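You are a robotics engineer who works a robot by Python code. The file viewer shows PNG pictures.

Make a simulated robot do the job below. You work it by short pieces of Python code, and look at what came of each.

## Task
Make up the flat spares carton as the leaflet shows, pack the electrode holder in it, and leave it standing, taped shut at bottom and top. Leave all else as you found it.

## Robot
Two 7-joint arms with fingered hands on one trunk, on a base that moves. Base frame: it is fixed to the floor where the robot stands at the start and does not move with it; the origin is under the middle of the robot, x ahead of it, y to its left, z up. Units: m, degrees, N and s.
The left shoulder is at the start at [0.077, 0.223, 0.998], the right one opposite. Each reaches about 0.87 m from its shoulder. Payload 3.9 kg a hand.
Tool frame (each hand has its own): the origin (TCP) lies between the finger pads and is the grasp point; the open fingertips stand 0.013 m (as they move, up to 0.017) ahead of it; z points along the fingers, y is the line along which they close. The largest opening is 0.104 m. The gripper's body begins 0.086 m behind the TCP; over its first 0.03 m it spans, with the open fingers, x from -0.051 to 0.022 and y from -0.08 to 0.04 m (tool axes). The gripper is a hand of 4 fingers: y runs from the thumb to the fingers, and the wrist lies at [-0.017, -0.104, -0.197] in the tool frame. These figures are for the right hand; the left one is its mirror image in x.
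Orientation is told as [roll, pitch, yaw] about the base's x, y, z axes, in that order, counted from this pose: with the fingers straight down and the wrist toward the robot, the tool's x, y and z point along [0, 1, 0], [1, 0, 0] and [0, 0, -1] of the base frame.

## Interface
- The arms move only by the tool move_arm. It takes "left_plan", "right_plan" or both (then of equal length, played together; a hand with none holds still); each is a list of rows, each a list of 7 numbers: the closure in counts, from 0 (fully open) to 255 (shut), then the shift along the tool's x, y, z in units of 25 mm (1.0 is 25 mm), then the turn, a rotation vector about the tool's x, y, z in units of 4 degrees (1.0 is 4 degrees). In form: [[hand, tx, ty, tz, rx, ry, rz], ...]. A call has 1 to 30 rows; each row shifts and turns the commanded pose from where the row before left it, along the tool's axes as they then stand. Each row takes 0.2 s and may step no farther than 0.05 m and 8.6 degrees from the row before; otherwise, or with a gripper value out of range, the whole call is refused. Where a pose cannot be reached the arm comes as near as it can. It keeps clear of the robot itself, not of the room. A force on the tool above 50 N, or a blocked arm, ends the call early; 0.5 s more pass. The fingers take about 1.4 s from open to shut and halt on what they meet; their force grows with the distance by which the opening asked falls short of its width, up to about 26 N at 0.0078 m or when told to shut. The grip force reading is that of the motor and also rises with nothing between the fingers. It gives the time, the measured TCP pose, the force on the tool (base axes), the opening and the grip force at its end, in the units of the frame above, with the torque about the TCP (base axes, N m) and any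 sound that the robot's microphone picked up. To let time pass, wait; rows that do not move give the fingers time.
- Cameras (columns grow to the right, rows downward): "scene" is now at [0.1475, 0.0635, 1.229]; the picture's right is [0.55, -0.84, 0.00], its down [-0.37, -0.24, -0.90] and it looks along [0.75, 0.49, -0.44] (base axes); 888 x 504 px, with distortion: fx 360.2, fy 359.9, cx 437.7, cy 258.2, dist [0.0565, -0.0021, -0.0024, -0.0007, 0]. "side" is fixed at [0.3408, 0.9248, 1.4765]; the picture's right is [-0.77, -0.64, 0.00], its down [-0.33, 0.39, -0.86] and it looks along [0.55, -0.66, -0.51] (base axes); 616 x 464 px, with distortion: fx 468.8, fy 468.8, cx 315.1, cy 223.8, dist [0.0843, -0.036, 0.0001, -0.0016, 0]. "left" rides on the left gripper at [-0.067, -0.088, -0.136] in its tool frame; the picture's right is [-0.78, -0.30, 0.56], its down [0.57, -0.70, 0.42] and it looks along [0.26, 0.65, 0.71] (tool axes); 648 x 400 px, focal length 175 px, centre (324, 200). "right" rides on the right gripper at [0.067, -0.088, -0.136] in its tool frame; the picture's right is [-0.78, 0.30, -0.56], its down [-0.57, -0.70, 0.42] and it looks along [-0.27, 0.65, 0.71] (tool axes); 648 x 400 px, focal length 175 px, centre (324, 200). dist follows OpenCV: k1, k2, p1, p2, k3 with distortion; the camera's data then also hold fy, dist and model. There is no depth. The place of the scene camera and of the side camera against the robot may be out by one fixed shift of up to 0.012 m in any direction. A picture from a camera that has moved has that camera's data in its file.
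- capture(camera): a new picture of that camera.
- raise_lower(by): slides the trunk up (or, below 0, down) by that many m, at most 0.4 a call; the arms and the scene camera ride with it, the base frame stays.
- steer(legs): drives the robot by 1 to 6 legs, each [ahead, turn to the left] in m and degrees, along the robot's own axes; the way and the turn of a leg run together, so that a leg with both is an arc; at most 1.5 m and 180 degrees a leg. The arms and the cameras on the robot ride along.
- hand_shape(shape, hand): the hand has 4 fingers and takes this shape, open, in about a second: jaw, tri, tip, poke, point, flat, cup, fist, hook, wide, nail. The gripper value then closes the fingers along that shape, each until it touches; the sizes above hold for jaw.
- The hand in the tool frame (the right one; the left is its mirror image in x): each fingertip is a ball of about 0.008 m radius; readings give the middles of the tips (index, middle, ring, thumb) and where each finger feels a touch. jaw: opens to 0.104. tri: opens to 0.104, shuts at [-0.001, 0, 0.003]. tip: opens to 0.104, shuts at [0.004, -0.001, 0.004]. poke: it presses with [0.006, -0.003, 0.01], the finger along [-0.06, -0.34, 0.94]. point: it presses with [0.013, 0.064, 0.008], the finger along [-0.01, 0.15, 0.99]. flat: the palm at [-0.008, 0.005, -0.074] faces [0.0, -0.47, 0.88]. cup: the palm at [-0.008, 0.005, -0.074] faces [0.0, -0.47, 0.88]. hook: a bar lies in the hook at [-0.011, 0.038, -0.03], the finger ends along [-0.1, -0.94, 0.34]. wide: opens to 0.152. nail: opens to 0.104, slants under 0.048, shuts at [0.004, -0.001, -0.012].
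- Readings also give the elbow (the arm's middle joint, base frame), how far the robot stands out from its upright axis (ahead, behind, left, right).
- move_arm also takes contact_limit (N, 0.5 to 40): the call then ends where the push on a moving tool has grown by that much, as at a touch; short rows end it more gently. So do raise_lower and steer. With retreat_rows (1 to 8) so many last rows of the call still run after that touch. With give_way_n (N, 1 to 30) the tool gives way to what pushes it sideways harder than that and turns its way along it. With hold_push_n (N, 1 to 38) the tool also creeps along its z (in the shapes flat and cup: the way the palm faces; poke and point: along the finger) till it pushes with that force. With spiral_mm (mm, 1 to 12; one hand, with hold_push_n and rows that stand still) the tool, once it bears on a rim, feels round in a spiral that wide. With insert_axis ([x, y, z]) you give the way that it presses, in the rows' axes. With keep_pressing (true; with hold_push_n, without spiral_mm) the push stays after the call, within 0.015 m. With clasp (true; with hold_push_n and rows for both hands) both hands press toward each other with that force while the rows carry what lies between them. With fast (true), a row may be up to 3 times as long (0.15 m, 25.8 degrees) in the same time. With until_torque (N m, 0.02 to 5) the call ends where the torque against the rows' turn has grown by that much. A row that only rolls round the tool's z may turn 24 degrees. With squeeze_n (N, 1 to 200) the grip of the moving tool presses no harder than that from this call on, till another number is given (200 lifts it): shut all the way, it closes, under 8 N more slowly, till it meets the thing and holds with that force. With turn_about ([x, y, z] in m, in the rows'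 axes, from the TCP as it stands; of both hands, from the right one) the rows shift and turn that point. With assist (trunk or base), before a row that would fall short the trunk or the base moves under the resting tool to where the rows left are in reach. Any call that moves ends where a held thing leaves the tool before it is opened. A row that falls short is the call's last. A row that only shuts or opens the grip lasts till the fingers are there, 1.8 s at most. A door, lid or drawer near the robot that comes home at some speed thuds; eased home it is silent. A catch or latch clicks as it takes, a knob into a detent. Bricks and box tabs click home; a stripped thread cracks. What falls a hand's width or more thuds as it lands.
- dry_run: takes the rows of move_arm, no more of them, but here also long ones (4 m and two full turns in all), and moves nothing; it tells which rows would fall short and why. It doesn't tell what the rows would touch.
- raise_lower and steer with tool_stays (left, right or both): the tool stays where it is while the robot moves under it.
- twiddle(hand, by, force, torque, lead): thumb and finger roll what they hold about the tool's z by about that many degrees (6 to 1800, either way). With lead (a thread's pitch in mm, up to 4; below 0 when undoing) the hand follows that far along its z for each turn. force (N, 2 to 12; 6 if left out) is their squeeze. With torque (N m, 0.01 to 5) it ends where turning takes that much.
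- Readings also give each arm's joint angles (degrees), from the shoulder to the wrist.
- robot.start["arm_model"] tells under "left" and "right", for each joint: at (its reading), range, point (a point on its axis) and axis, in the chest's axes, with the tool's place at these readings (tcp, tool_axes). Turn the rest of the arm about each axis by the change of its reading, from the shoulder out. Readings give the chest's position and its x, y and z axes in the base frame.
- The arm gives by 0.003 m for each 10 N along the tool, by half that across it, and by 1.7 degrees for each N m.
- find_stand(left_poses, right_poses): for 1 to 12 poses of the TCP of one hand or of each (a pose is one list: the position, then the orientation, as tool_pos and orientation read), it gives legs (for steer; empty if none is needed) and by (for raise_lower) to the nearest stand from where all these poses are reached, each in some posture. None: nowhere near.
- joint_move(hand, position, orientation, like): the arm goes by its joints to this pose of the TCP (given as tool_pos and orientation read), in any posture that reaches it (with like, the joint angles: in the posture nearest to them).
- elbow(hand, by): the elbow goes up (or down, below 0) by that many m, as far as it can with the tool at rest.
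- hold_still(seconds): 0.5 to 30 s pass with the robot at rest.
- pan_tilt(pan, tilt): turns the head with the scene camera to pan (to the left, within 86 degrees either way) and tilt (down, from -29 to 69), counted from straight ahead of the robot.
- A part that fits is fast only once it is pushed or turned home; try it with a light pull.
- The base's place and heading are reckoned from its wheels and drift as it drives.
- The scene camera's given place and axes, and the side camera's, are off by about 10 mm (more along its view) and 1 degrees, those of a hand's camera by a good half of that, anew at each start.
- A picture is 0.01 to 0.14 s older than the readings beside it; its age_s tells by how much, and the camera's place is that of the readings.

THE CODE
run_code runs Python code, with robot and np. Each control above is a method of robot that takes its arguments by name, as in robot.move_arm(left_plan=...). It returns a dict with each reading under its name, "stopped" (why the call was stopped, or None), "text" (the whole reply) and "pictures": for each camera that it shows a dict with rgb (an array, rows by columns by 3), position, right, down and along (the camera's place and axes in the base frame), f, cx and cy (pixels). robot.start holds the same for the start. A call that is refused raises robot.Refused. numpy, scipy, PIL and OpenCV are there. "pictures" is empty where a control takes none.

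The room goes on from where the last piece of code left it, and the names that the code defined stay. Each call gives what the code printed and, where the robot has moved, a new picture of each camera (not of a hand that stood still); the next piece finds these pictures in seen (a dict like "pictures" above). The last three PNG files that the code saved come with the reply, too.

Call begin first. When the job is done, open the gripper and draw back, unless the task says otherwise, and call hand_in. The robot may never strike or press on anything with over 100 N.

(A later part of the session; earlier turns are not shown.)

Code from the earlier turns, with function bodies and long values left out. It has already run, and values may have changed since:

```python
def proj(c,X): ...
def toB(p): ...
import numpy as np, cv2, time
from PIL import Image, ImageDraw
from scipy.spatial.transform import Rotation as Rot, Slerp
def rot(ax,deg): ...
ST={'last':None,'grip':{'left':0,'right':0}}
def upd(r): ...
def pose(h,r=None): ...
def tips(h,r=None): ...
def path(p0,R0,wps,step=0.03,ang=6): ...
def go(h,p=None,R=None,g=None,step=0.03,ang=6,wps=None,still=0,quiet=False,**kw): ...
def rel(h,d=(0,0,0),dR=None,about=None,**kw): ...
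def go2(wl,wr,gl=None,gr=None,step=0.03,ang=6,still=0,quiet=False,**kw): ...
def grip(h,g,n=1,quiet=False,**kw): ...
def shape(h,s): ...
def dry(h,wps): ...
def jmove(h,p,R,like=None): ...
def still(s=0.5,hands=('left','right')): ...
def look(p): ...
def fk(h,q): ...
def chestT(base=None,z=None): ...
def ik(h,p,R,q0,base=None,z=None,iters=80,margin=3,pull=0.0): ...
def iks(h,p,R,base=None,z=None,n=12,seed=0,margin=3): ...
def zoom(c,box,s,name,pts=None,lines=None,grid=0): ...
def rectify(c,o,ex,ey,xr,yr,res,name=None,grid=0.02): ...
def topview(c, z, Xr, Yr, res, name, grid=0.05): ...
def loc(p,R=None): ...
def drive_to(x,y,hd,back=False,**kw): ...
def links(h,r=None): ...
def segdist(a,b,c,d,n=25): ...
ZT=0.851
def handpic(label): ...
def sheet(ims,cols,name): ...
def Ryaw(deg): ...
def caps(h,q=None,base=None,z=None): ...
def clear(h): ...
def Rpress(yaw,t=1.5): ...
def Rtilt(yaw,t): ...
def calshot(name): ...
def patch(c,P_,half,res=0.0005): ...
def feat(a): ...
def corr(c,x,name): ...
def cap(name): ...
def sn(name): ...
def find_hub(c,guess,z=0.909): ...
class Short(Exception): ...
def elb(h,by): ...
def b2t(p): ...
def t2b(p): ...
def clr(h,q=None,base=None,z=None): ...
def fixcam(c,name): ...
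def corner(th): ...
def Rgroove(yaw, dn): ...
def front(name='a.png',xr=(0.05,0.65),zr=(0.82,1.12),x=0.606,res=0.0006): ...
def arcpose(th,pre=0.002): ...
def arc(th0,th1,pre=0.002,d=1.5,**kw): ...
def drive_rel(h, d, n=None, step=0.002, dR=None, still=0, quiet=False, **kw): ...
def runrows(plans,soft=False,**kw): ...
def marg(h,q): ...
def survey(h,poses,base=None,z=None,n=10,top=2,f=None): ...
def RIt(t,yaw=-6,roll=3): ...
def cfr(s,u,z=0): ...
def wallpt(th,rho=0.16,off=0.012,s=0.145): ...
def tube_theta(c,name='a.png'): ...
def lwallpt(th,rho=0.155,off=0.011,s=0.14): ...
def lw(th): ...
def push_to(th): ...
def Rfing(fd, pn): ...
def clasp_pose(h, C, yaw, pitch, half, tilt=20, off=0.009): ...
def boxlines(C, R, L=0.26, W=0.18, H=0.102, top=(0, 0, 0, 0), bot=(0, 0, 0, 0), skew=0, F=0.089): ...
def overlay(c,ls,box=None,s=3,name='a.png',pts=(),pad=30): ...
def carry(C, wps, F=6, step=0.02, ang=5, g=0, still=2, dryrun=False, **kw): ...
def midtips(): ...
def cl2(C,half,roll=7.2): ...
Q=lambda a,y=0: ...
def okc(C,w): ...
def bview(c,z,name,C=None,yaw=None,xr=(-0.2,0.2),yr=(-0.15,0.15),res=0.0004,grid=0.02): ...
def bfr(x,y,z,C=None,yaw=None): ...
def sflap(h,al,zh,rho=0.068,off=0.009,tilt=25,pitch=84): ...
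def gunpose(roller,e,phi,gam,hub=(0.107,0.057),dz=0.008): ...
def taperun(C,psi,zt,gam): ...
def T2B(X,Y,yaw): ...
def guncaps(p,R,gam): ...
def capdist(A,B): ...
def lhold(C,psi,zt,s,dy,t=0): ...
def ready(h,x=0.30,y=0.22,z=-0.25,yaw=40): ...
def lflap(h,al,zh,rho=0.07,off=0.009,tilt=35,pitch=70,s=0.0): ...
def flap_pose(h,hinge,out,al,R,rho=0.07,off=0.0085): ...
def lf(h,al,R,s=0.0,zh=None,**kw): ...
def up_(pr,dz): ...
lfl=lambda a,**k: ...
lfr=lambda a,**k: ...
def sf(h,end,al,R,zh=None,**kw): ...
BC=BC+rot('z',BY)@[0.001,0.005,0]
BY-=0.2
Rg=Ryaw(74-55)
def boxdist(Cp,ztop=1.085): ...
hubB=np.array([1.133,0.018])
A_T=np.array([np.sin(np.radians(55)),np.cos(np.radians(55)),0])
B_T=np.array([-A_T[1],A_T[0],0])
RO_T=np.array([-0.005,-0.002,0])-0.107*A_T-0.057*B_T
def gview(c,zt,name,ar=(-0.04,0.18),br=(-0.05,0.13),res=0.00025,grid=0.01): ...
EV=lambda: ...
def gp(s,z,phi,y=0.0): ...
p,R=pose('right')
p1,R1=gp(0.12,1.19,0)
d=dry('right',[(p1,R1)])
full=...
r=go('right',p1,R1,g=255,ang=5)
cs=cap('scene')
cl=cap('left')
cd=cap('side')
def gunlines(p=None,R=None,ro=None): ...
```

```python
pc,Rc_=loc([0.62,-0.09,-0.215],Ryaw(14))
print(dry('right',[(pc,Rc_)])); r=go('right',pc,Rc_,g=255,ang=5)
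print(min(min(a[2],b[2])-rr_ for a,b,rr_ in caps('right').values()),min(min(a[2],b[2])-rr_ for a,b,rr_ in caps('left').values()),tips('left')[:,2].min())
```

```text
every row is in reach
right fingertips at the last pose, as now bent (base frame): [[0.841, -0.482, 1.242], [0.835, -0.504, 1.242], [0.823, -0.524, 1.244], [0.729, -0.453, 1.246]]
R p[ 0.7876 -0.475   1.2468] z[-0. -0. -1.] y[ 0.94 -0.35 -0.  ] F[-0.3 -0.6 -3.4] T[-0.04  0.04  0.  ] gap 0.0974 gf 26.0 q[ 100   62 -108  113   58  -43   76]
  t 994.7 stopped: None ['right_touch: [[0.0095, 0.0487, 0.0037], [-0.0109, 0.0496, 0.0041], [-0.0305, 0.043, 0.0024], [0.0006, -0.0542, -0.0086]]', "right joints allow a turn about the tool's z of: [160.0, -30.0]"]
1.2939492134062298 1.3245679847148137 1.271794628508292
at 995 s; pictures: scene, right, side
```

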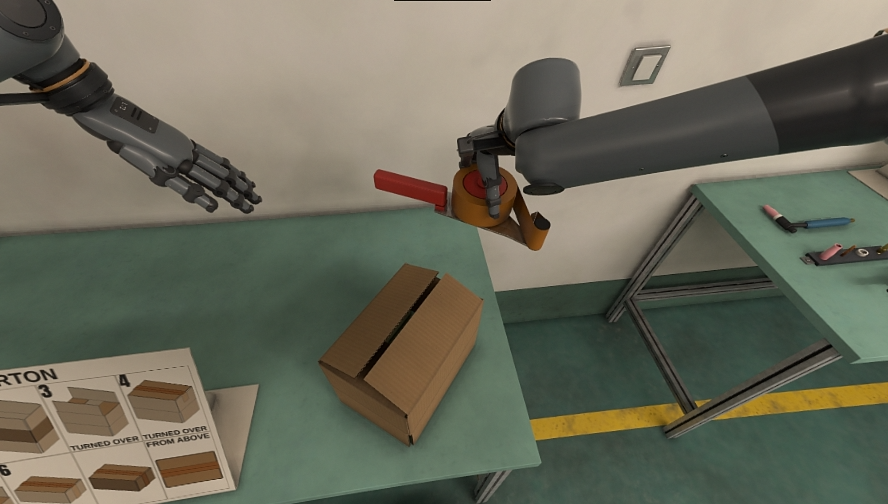

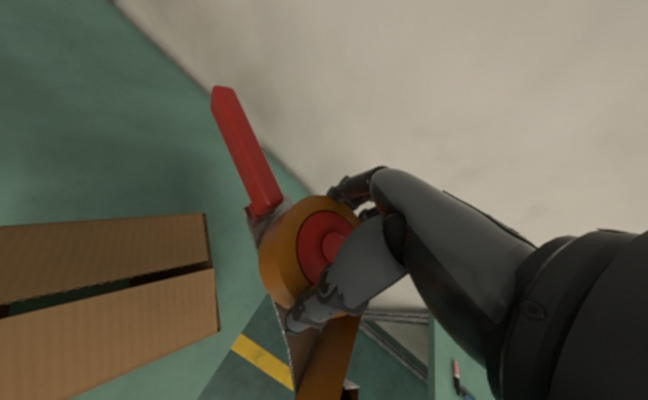

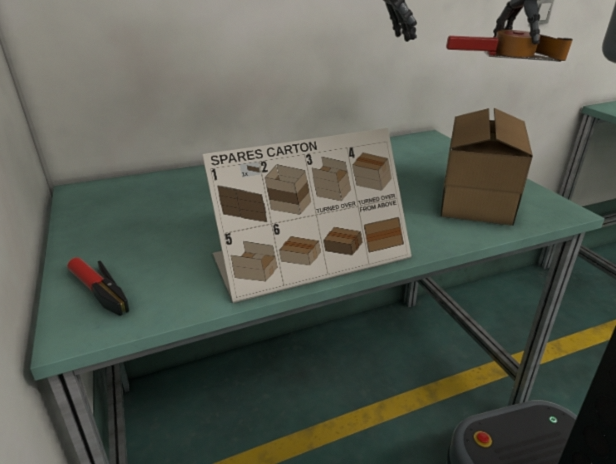

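```python
drive_to(0.500,0.066,5)
print(ST['last']['right_touch'])
r=upd(robot.raise_lower(by=-0.045)); look([*hubB,0.9])
pgl=np.array([hubB[0],hubB[1]-0.008,0.889])+Rg@[0.005,0.002,0]
print(dry('right',[(pgl+[0,0,0.28],Rg),(pgl,Rg)]))
r=go('right',wps=[(pgl+[0,0,0.28],Rg),(pgl+[0,0,0.05],Rg)],g=255); print(clr('right'),boxdist(caps('right')))
r=go('right',pgl+[0,0,-0.004],Rg,g=255,step=0.005,contact_limit=6); print(clr('right'),boxdist(caps('right')))
```

```text
[[0, 68.26275823043238], [0.20978999022832331, 0], [0, -28.96275823043237]] [0.5055 0.0715 4.    ] None ['right_touch: [[0.0101, 0.0481, 0.0032], [-0.0111, 0.0508, 0.0054], [-0.0305, 0.045, 0.0024], [0.0001, -0.0551, -0.008]]']
[[0.0101, 0.0481, 0.0032], [-0.0111, 0.0508, 0.0054], [-0.0305, 0.045, 0.0024], [0.0001, -0.0551, -0.008]]
every row is in reach
right fingertips at the last pose, as now bent (base frame): [[1.178, 0.044, 0.885], [1.188, 0.023, 0.885], [1.191, 0.0, 0.888], [1.075, -0.006, 0.889]]
R p[1.1318 0.015  0.9404] z[-0.  0. -1.] y[ 0.94  0.33 -0.  ] F[-0.2  0.5 -4.1] T[-0.02 -0.02  0.05] gap 0.0902 gf 26.2 q[  66   43 -108   82   21  -30   93]
  t 1007.0 stopped: None ['right_touch: [[0.0095, 0.0478, 0.0029], [-0.0111, 0.0515, 0.0049], [-0.0304, 0.0452, 0.0024], [0.0001, -0.0552, -0.0067]]', "right joints allow a turn about the tool's z of: [100.0, -80.0]"]
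('cam', 0.107, 0.254, 'palm', 0.136) (0.143, 'fore')
R p[1.1347 0.0172 0.8961] z[-0.01 -0.01 -1.  ] y[ 0.95  0.32 -0.01] F[ 1.4  1.7 -0.5] T[-0.28  0.23 -0.03] gap 0.0903 gf 26.2 q[  61   36 -107   72   19  -27   94]
  t 1009.9 stopped: stopped in row 12 (right hand): the force on the tool changed by as much as was asked; the commanded pose now lies on the row's line, as far along as the tool got ['right_touch: [[0.0097, 0.0477, 0.0025], [-0.0111, 0.0509, 0.0049], [-0.0307, 0.0448, 0.0016], [0.0002, -0.0549, -0.0082]]', "right joints allow a turn about the tool's z of: [90.0, -70.0]", "stopped in row 12 (right hand): the force on the tool changed by as much as was asked; the commanded pose now lies on the row's line, as far along as the tool got"]
('fore', 0.116, 0.252, 'palm', 0.093) (0.122, 'elbow')
at 1010 s; pictures: scene, right, left, side
```

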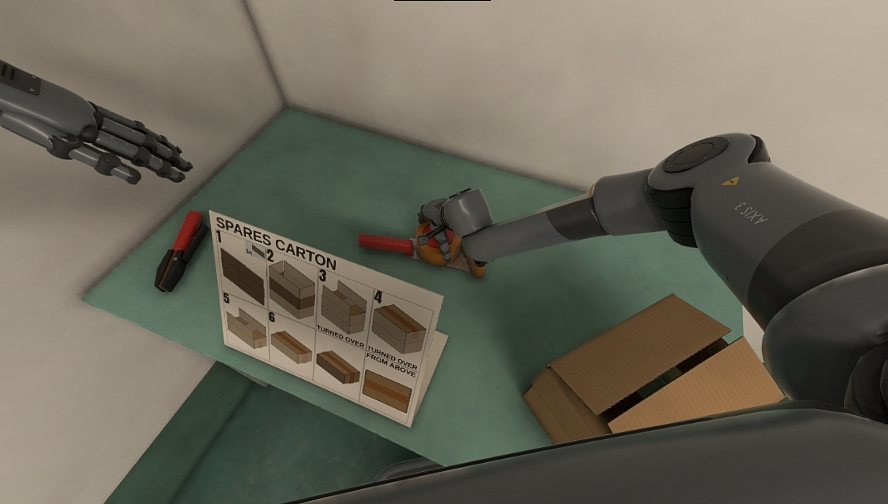

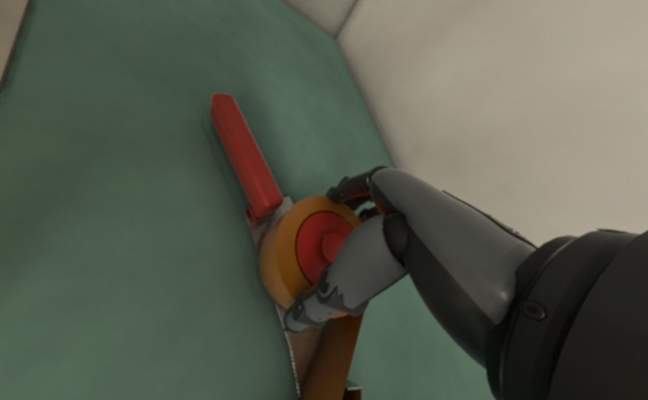

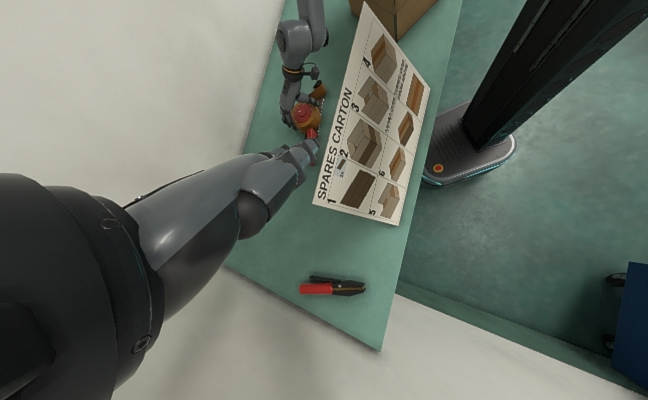

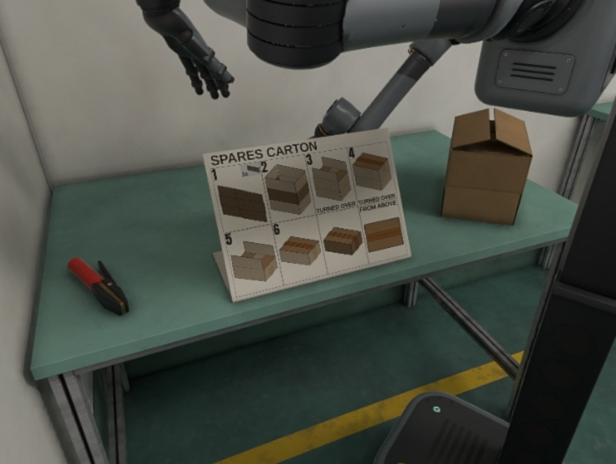

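```python
r=grip('right',0,2)
cr=cap('right'); hb_,rad=find_hub(cr,hubB,0.903); print(hb_,rad)
p,R=pose('right')
pg2=np.array([p[0],p[1],0.873])+Rg@[0,-0.008,0]
r=go('right',pg2,Rg,g=0,step=0.004,contact_limit=6)
print(r['right_fingertips'],r['right_touch'])
r=grip('right',255,6,squeeze_n=200)
print(r['right_fingertips'],r['right_touch'])
zoom(cap('left'),(260,60,350,160),8,'a.png')
```

```text
R p[1.1343 0.0167 0.8956] z[ 0. -0. -1.] y[0.95 0.32 0.  ] F[-0.2 -0.3  0.4] T[-0.01  0.01  0.01] gap 0.1505 gf 0.1 q[  60   36 -107   72   17  -27   94]
  t 1011.6 stopped: None ['left_mean force: [-0.09, 0.33, 0.0]', 'right_mean force: [0.63, 0.55, 0.06]', "right joints allow a turn about the tool's z of: [90.0, -70.0]"]
[1.1384 0.0218] 0.027678372758759468
R p[1.1273 0.014  0.8729] z[ 0. -0. -1.] y[0.95 0.32 0.  ] F[-0.2 -1.2 -0.4] T[-0.01  0.03 -0.04] gap 0.1505 gf 0.2 q[  56   34 -105   68   14  -26   95]
  t 1013.2 stopped: None ["right joints allow a turn about the tool's z of: [80.0, -60.0]"]
Traceback (most recent call last):
  File "code154", line 6, in <module>
    print(r['right_fingertips'],r['right_touch'])
                                ~^^^^^^^^^^^^^^^
KeyError: 'right_touch'
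at 1013 s; pictures: scene, right, side
```

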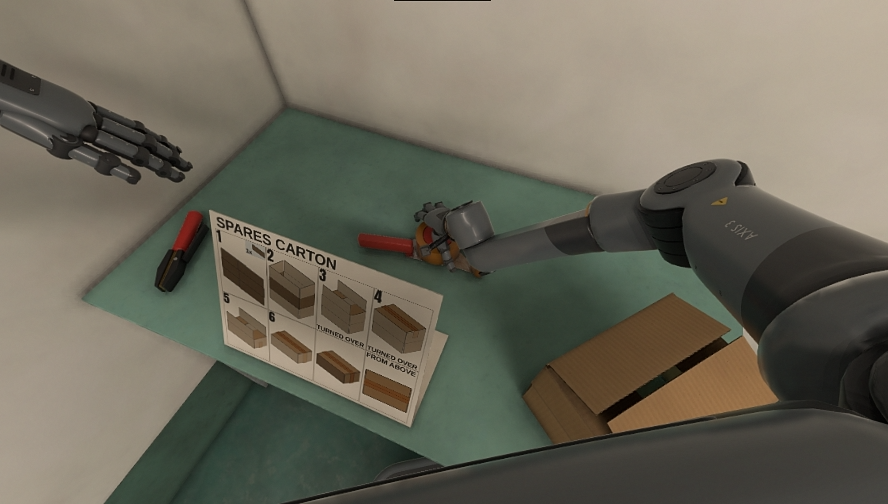

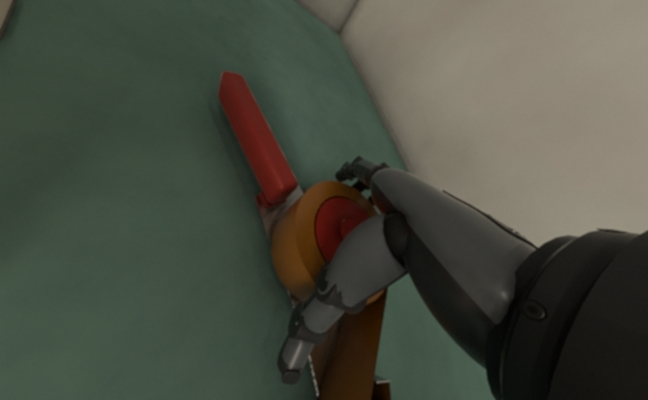

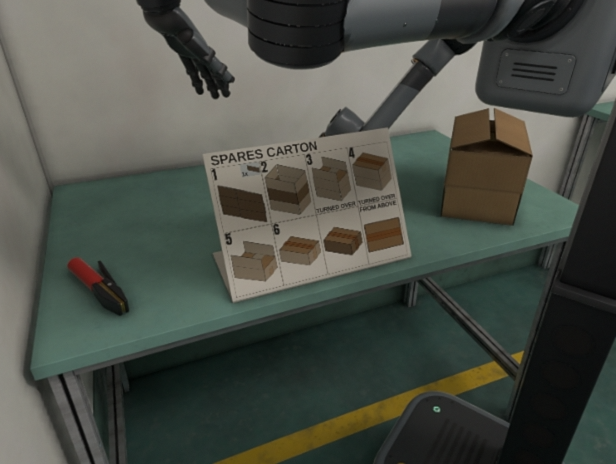

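```python
r=grip('right',255,6,squeeze_n=200)
print(r['right_fingertips'],r.get('right_touch'))
zoom(cap('left'),(260,60,350,160),8,'a.png')
```

```text
R p[1.1289 0.0152 0.8749] z[ 0.01  0.   -1.  ] y[0.95 0.32 0.01] F[3.5 1.1 2.4] T[ 0.06 -0.28 -0.03] gap 0.1145 gf 26.2 q[  56   35 -105   68   13  -26   95]
  t 1015.5 stopped: None ['left_mean force: [-0.07, -0.05, 0.25]', 'right_mean force: [0.87, 0.48, 1.16]', 'right_touch: [[0.0122, 0.054, -0.0279], [-0.011, 0.0572, 0.0027], [-0.0307, 0.0513, -0.0291], [0.0012, -0.047, -0.031]]', "right joints allow a turn about the tool's z of: [80.0, -60.0]"]
[[0.0131, 0.0644, -0.0024], [-0.0109, 0.0621, 0.003], [-0.0353, 0.0579, -0.0006], [0.0001, -0.0578, -0.0007]] [[0.0122, 0.054, -0.0279], [-0.011, 0.0572, 0.0027], [-0.0307, 0.0513, -0.0291], [0.0012, -0.047, -0.031]]
at 1016 s; pictures: scene, right, side, a.png
```

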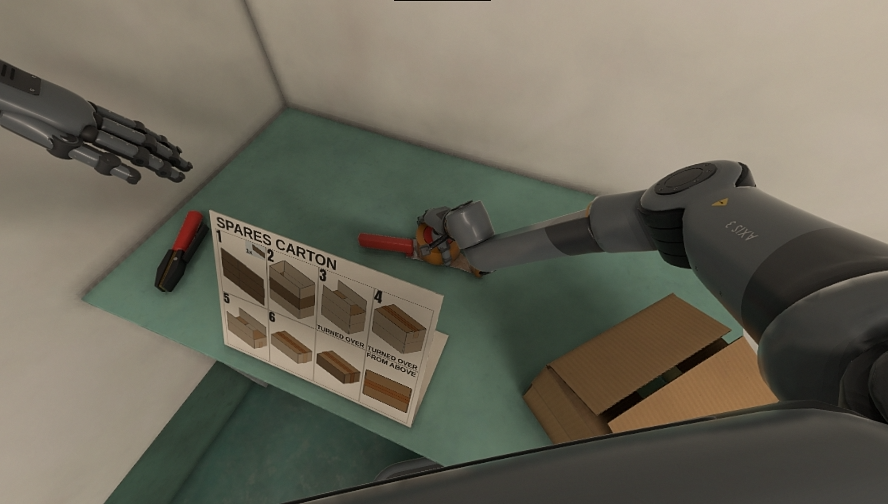

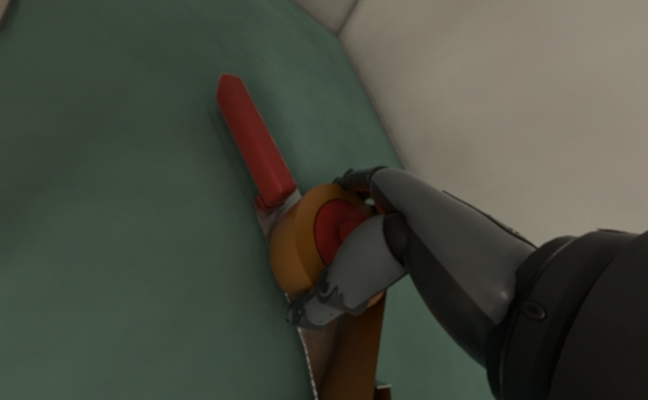

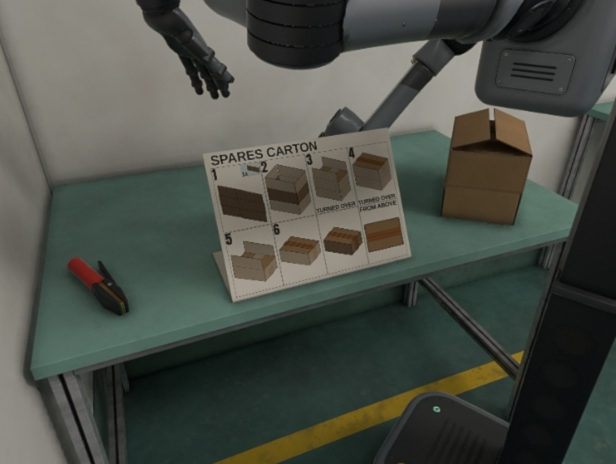

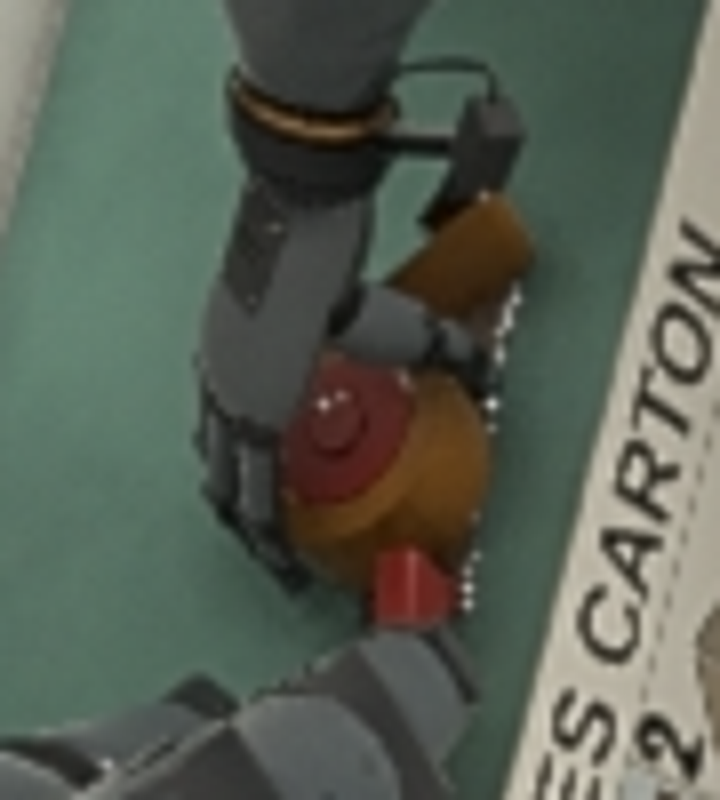

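```python
pG,RG=pose('right'); GRASP1=(pG.copy(),RG.copy())
r=go('right',pG+[0,0,0.03],Rg,g=255,step=0.006,still=3); GREF=cap('right')
for i in range(2):
    r=upd(robot.hold_still(seconds=12)); print(r['time_s'],r['right_touch'],r['right_finger_gap'])
c2=cap('right')
a_=GREF['rgb'][40:400,170:440]; b_=c2['rgb'][40:400,170:440]
Image.fromarray(np.hstack([a_,b_,np.clip(128+2*(a_.astype(int)-b_),0,255).astype('u1')])).resize((1458,648)).save('a.png')
```

```text
R p[1.1285 0.0147 0.9031] z[-0.01  0.   -1.  ] y[ 0.94  0.33 -0.01] F[ 0.2  0.4 -3.2] T[-0.04  0.02 -0.01] gap 0.0991 gf 26.2 q[  61   38 -107   75   18  -27   94]
  t 1017.6 stopped: None ['left_mean force: [0.08, 0.03, -0.13]', 'right_mean force: [-0.02, 0.03, -4.1]', 'right_touch: [[0.0119, 0.0555, -0.028], [-0.0103, 0.0593, 0.0034], [-0.0306, 0.0547, -0.0278], [0.0022, -0.045, -0.0306]]', "right joints allow a turn about the tool's z of: [90.0, -70.0]"]
1029.6 [[0.0124, 0.0558, -0.027], [-0.011, 0.0584, 0.0036], [-0.0317, 0.0542, -0.0271], [0.0009, -0.0449, -0.0307]] 0.0981
1041.6 [[0.0123, 0.0549, -0.0276], [-0.011, 0.0586, 0.0026], [-0.0318, 0.0533, -0.026], [0.0012, -0.0452, -0.0311]] 0.0977
at 1042 s; pictures: scene, right, side, a.png
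```

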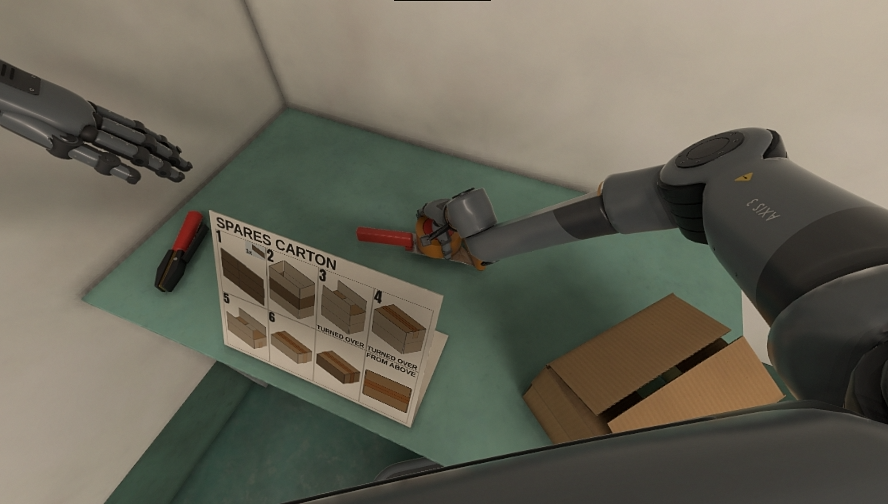

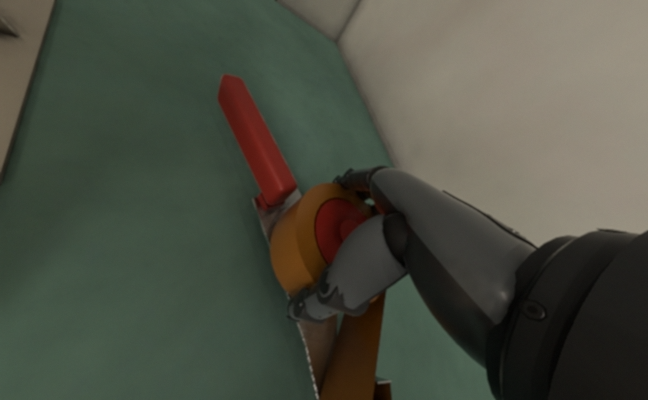

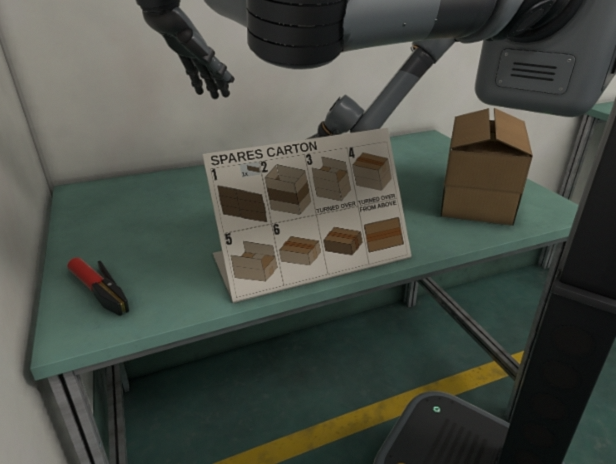

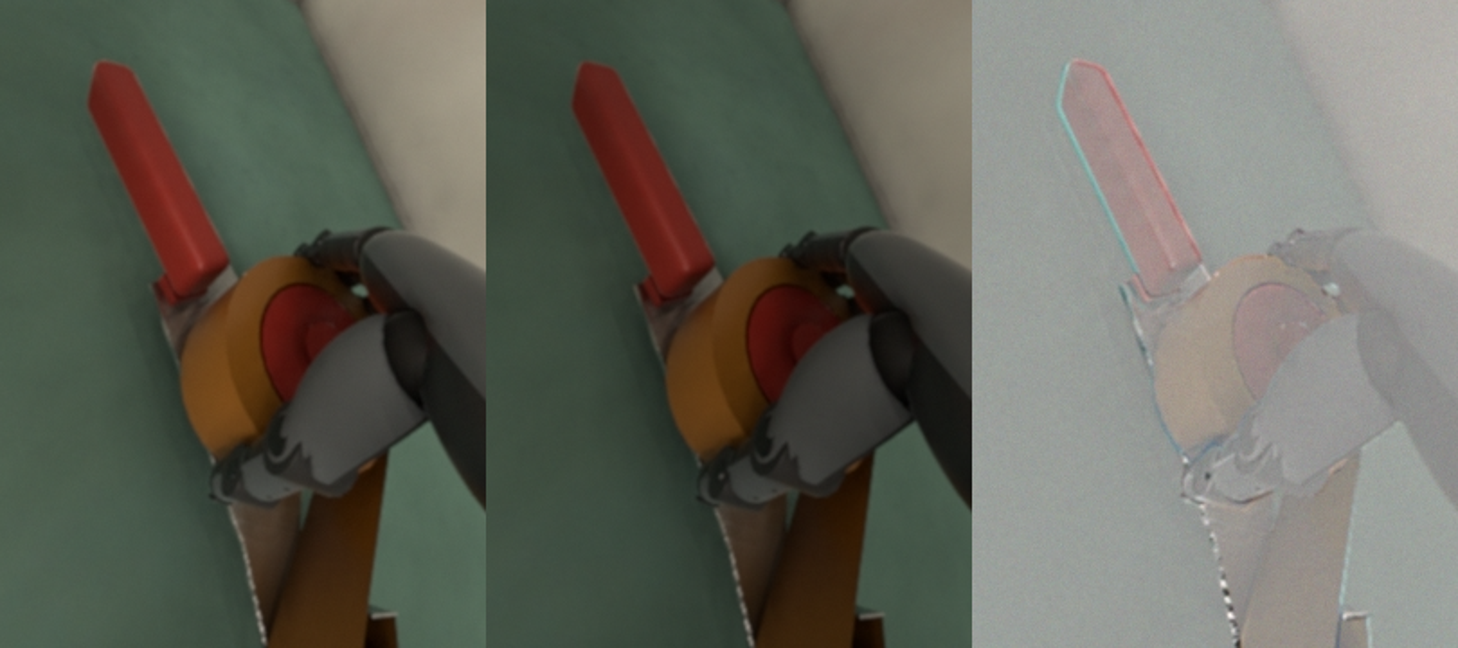

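```python
r=go('right',pG+[0,0,0.30],Rg,g=255,step=0.025); print(clr('right'))
r=upd(robot.raise_lower(by=0.045)); print(r['chest position'])
drive_to(*T2B(0.315,0.11,-7),back=True)
look(bfr(0.06,0,1.1)); cs=cap('scene'); bview(cs,ZT+0.194,'b.png')
p1,R1=gp(0.12,1.19,0); d=dry('right',[(p1,R1)]+full); print(d)
if 'every row' in d:
    r=go('right',p1,R1,g=255,ang=5)
    cs=cap('scene'); cl=cap('left'); cd=cap('side'); cr=cap('right')
    overlay(cs,gunlines(),s=6,name='a.png',pad=25,pts=list(tips('right'))); overlay(cl,gunlines(),s=6,name='c.png',pad=22,pts=list(tips('right')))
```

```text
R p[1.1289 0.0166 1.1736] z[ 0.   -0.01 -1.  ] y[ 0.95  0.32 -0.  ] F[ 0.1 -0.2 -5.6] T[-0.02  0.01 -0.02] gap 0.0993 gf 26.1 q[  94   62 -107  112   52  -43   77]
  t 1044.5 stopped: None ['right_touch: [[0.0125, 0.0558, -0.0268], [-0.0105, 0.0584, 0.0028], [-0.0319, 0.0529, -0.0272], [0.001, -0.0449, -0.0312]]', "right joints allow a turn about the tool's z of: [160.0, -20.0]"]
('cam', 0.202, 0.258, 'palm', 0.37)
[0.5063, 0.0684, 1.4664]
[[0, 30.827258271334557], [-0.2140753214473411, 0], [0, -69.82725827133456]] [  0.3323  -0.0577 -34.3   ] None ['right_touch: [[0.0123, 0.0561, -0.0274], [-0.0113, 0.0591, 0.0025], [-0.032, 0.0542, -0.0268], [0.0011, -0.045, -0.0311]]']
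every row is in reach
right fingertips at the last pose, as now bent (base frame): [[0.682, -0.153, 1.175], [0.694, -0.169, 1.16], [0.698, -0.187, 1.144], [0.667, -0.106, 1.063]]
R p[ 0.8011 -0.4336  1.3026] z[0.92 0.39 0.  ] y[ 0.32 -0.76  0.57] F[-0.5  0.2 -4.6] T[-0.01  0.02  0.03] gap 0.0992 gf 26.0 q[ -1  -5 -12  97 -48  20 107]
  t 1058.6 stopped: None ['right_touch: [[0.012, 0.0565, -0.0258], [-0.0117, 0.0591, 0.0021], [-0.0317, 0.0544, -0.0251], [0.0012, -0.0447, -0.031]]', "right joints allow a turn about the tool's z of: [160.0, -300.0]"]
at 1059 s; pictures: scene, right, left, side, b.png, a.png, c.png
```

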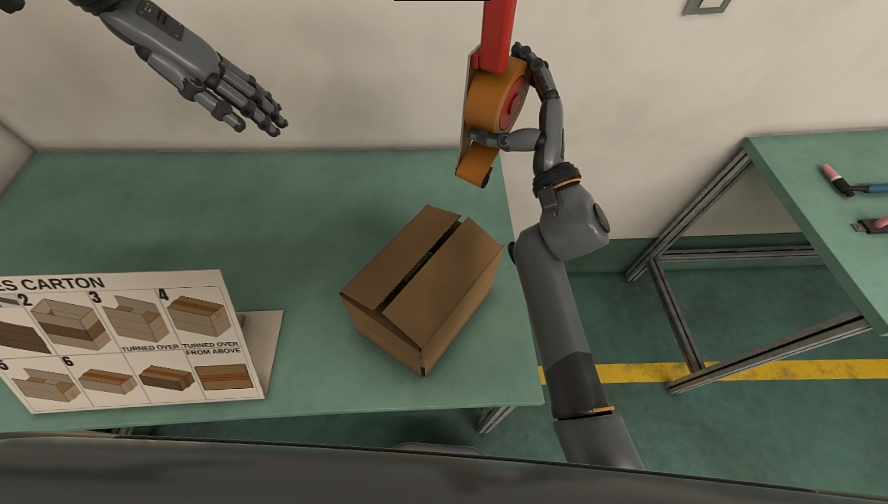

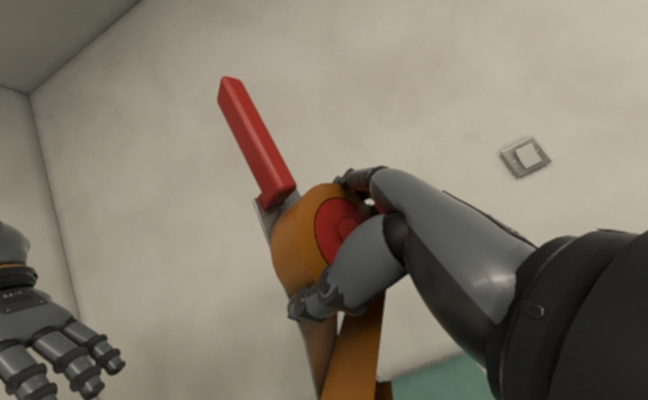

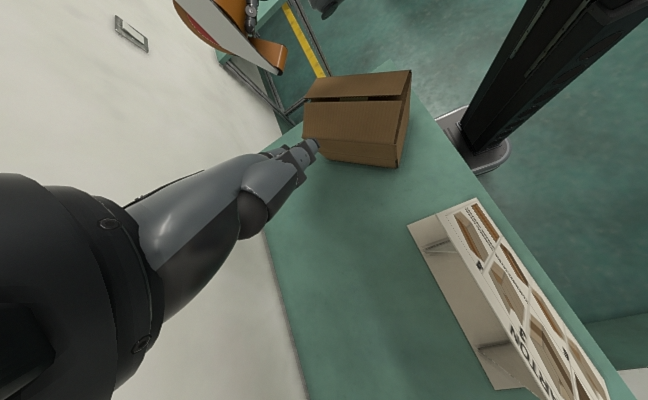

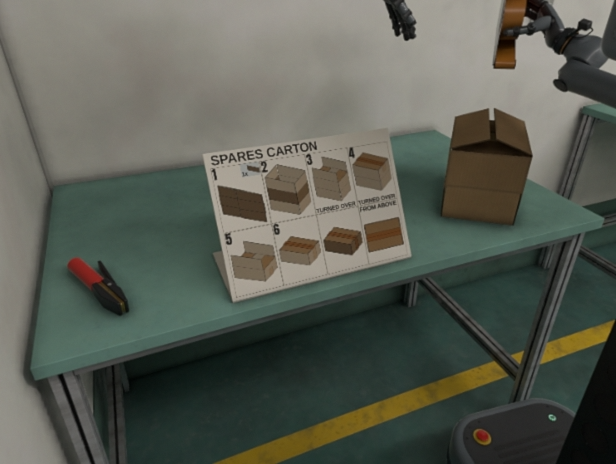

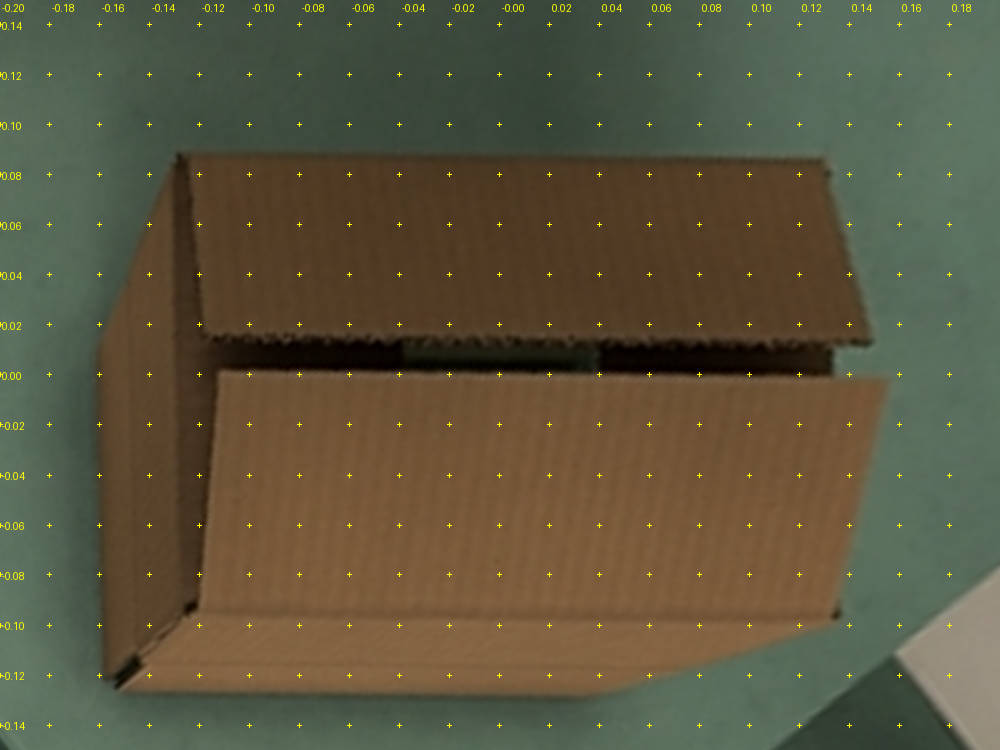

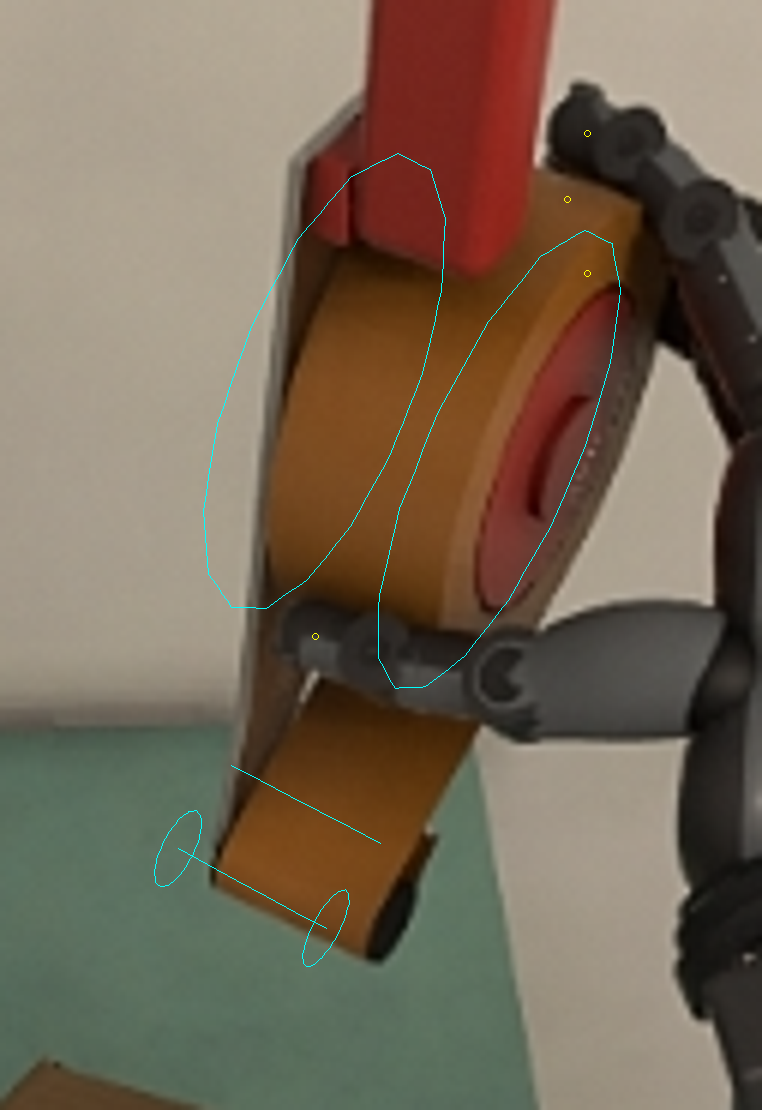

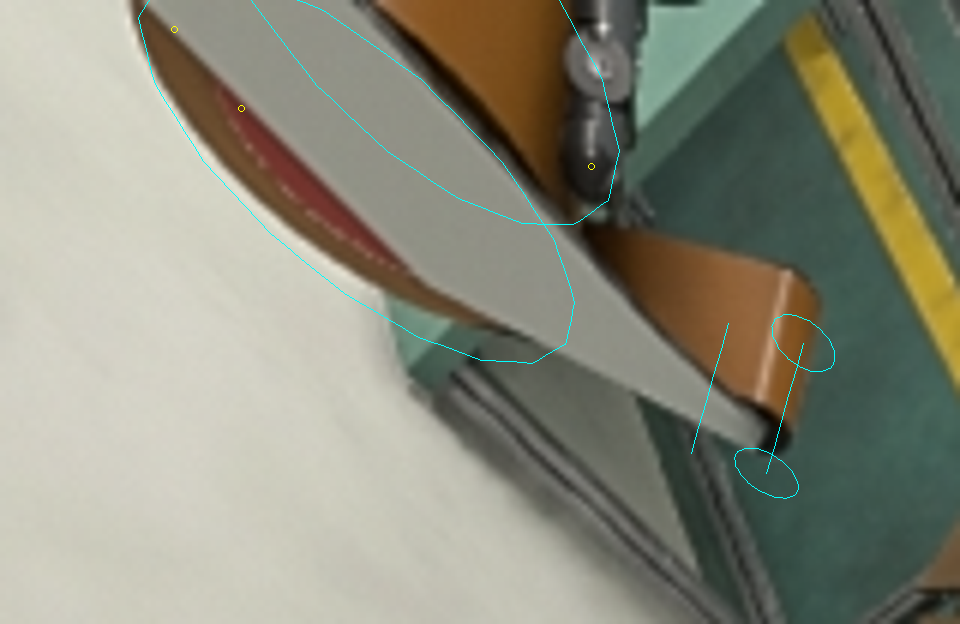

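```python
BC=BC+rot('z',BY)@[0.002,-0.004,0]; BY-=0.6
VIEWS=[(cs,pose('right')),(cl,pose('right')),(cr,pose('right'))]
p2,R2=gp(0.12,1.21,65); print(dry('right',[(p2,R2)]))
r=go('right',p2,R2,g=255,ang=5)
look(bfr(0.1,0,1.21)); cs2=cap('scene'); cl2=cap('left')
VIEWS+=[(cs2,pose('right')),(cl2,pose('right'))]
RO1=RO_T+[0,0.008,-0.014]
overlay(cs2,gunlines(ro=RO1),s=6,name='a.png',pad=25); overlay(cl2,gunlines(ro=RO1),s=6,name='b.png',pad=22)
```

```text
every row is in reach
right fingertips at the last pose, as now bent (base frame): [[0.736, -0.294, 1.371], [0.751, -0.314, 1.372], [0.756, -0.338, 1.372], [0.752, -0.324, 1.254]]
R p[ 0.7462 -0.3145  1.3084] z[ 0.93  0.38 -0.  ] y[-0.06  0.16  0.98] F[ 0.2  0.1 -4.4] T[-0.04 -0.04  0.04] gap 0.0995 gf 25.9 q[ -1  16 -29 102 -26  46  38]
  t 1062.7 stopped: None ['right_touch: [[0.0118, 0.0561, -0.0263], [-0.0107, 0.0575, 0.0036], [-0.0316, 0.0543, -0.0263], [0.0017, -0.0454, -0.0313]]', "right joints allow a turn about the tool's z of: [70.0, -210.0]"]
at 1064 s; pictures: scene, right, side, a.png, b.png
```

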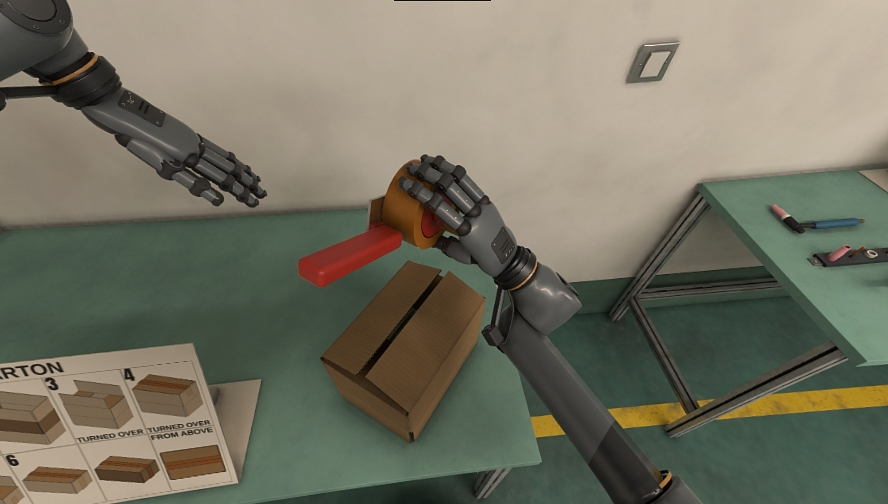

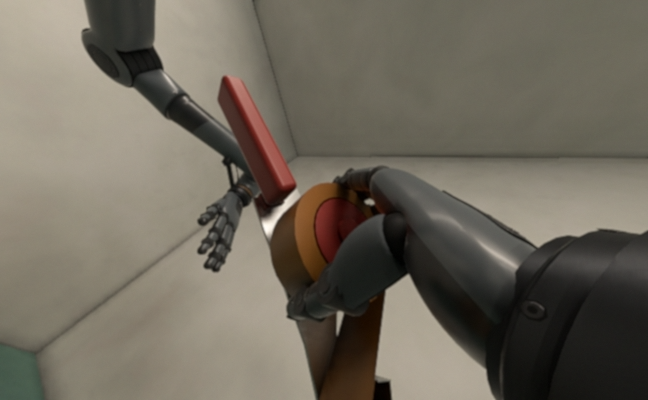

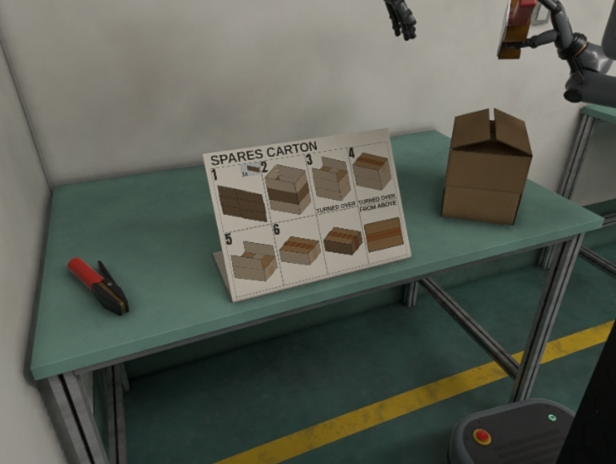

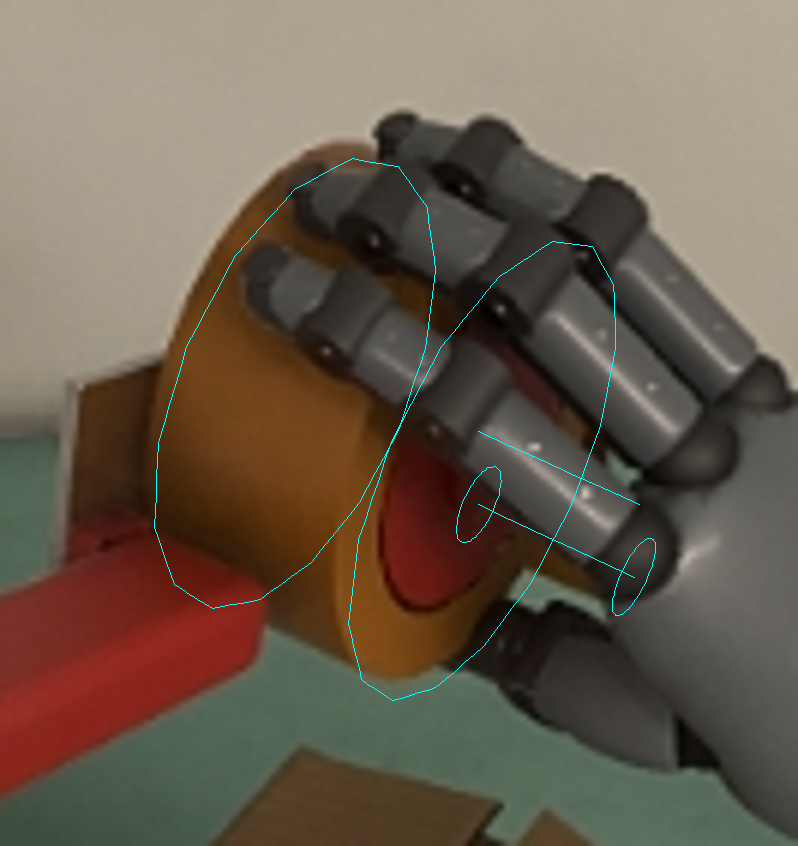

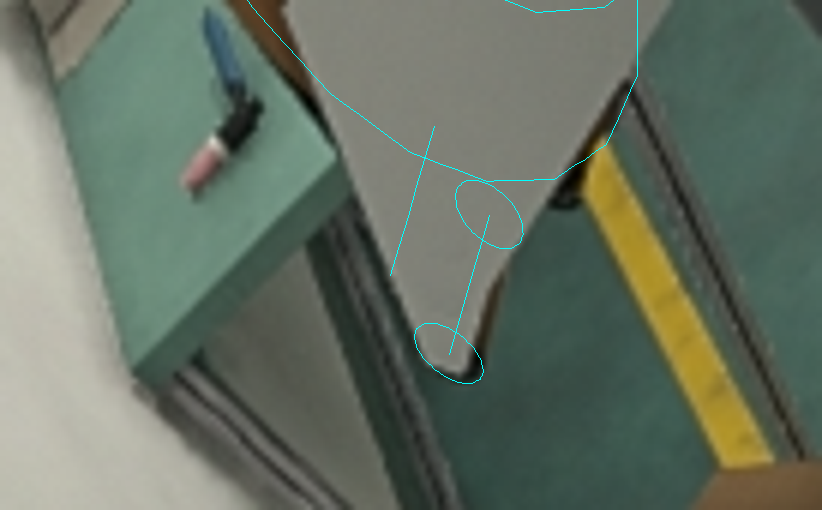

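```python
RO1=RO_T+[0,0.008,-0.014]
ims=[overlay(c,gunlines(*ps,ro=RO1),s=s_,name=None,pad=12) for (c,ps),s_ in zip(VIEWS[:3],(6,6,3))]
for i,im in enumerate(ims): im.save('abc'[i]+'.png')
```

```text
at 1064 s; pictures: a.png, b.png, c.png
```

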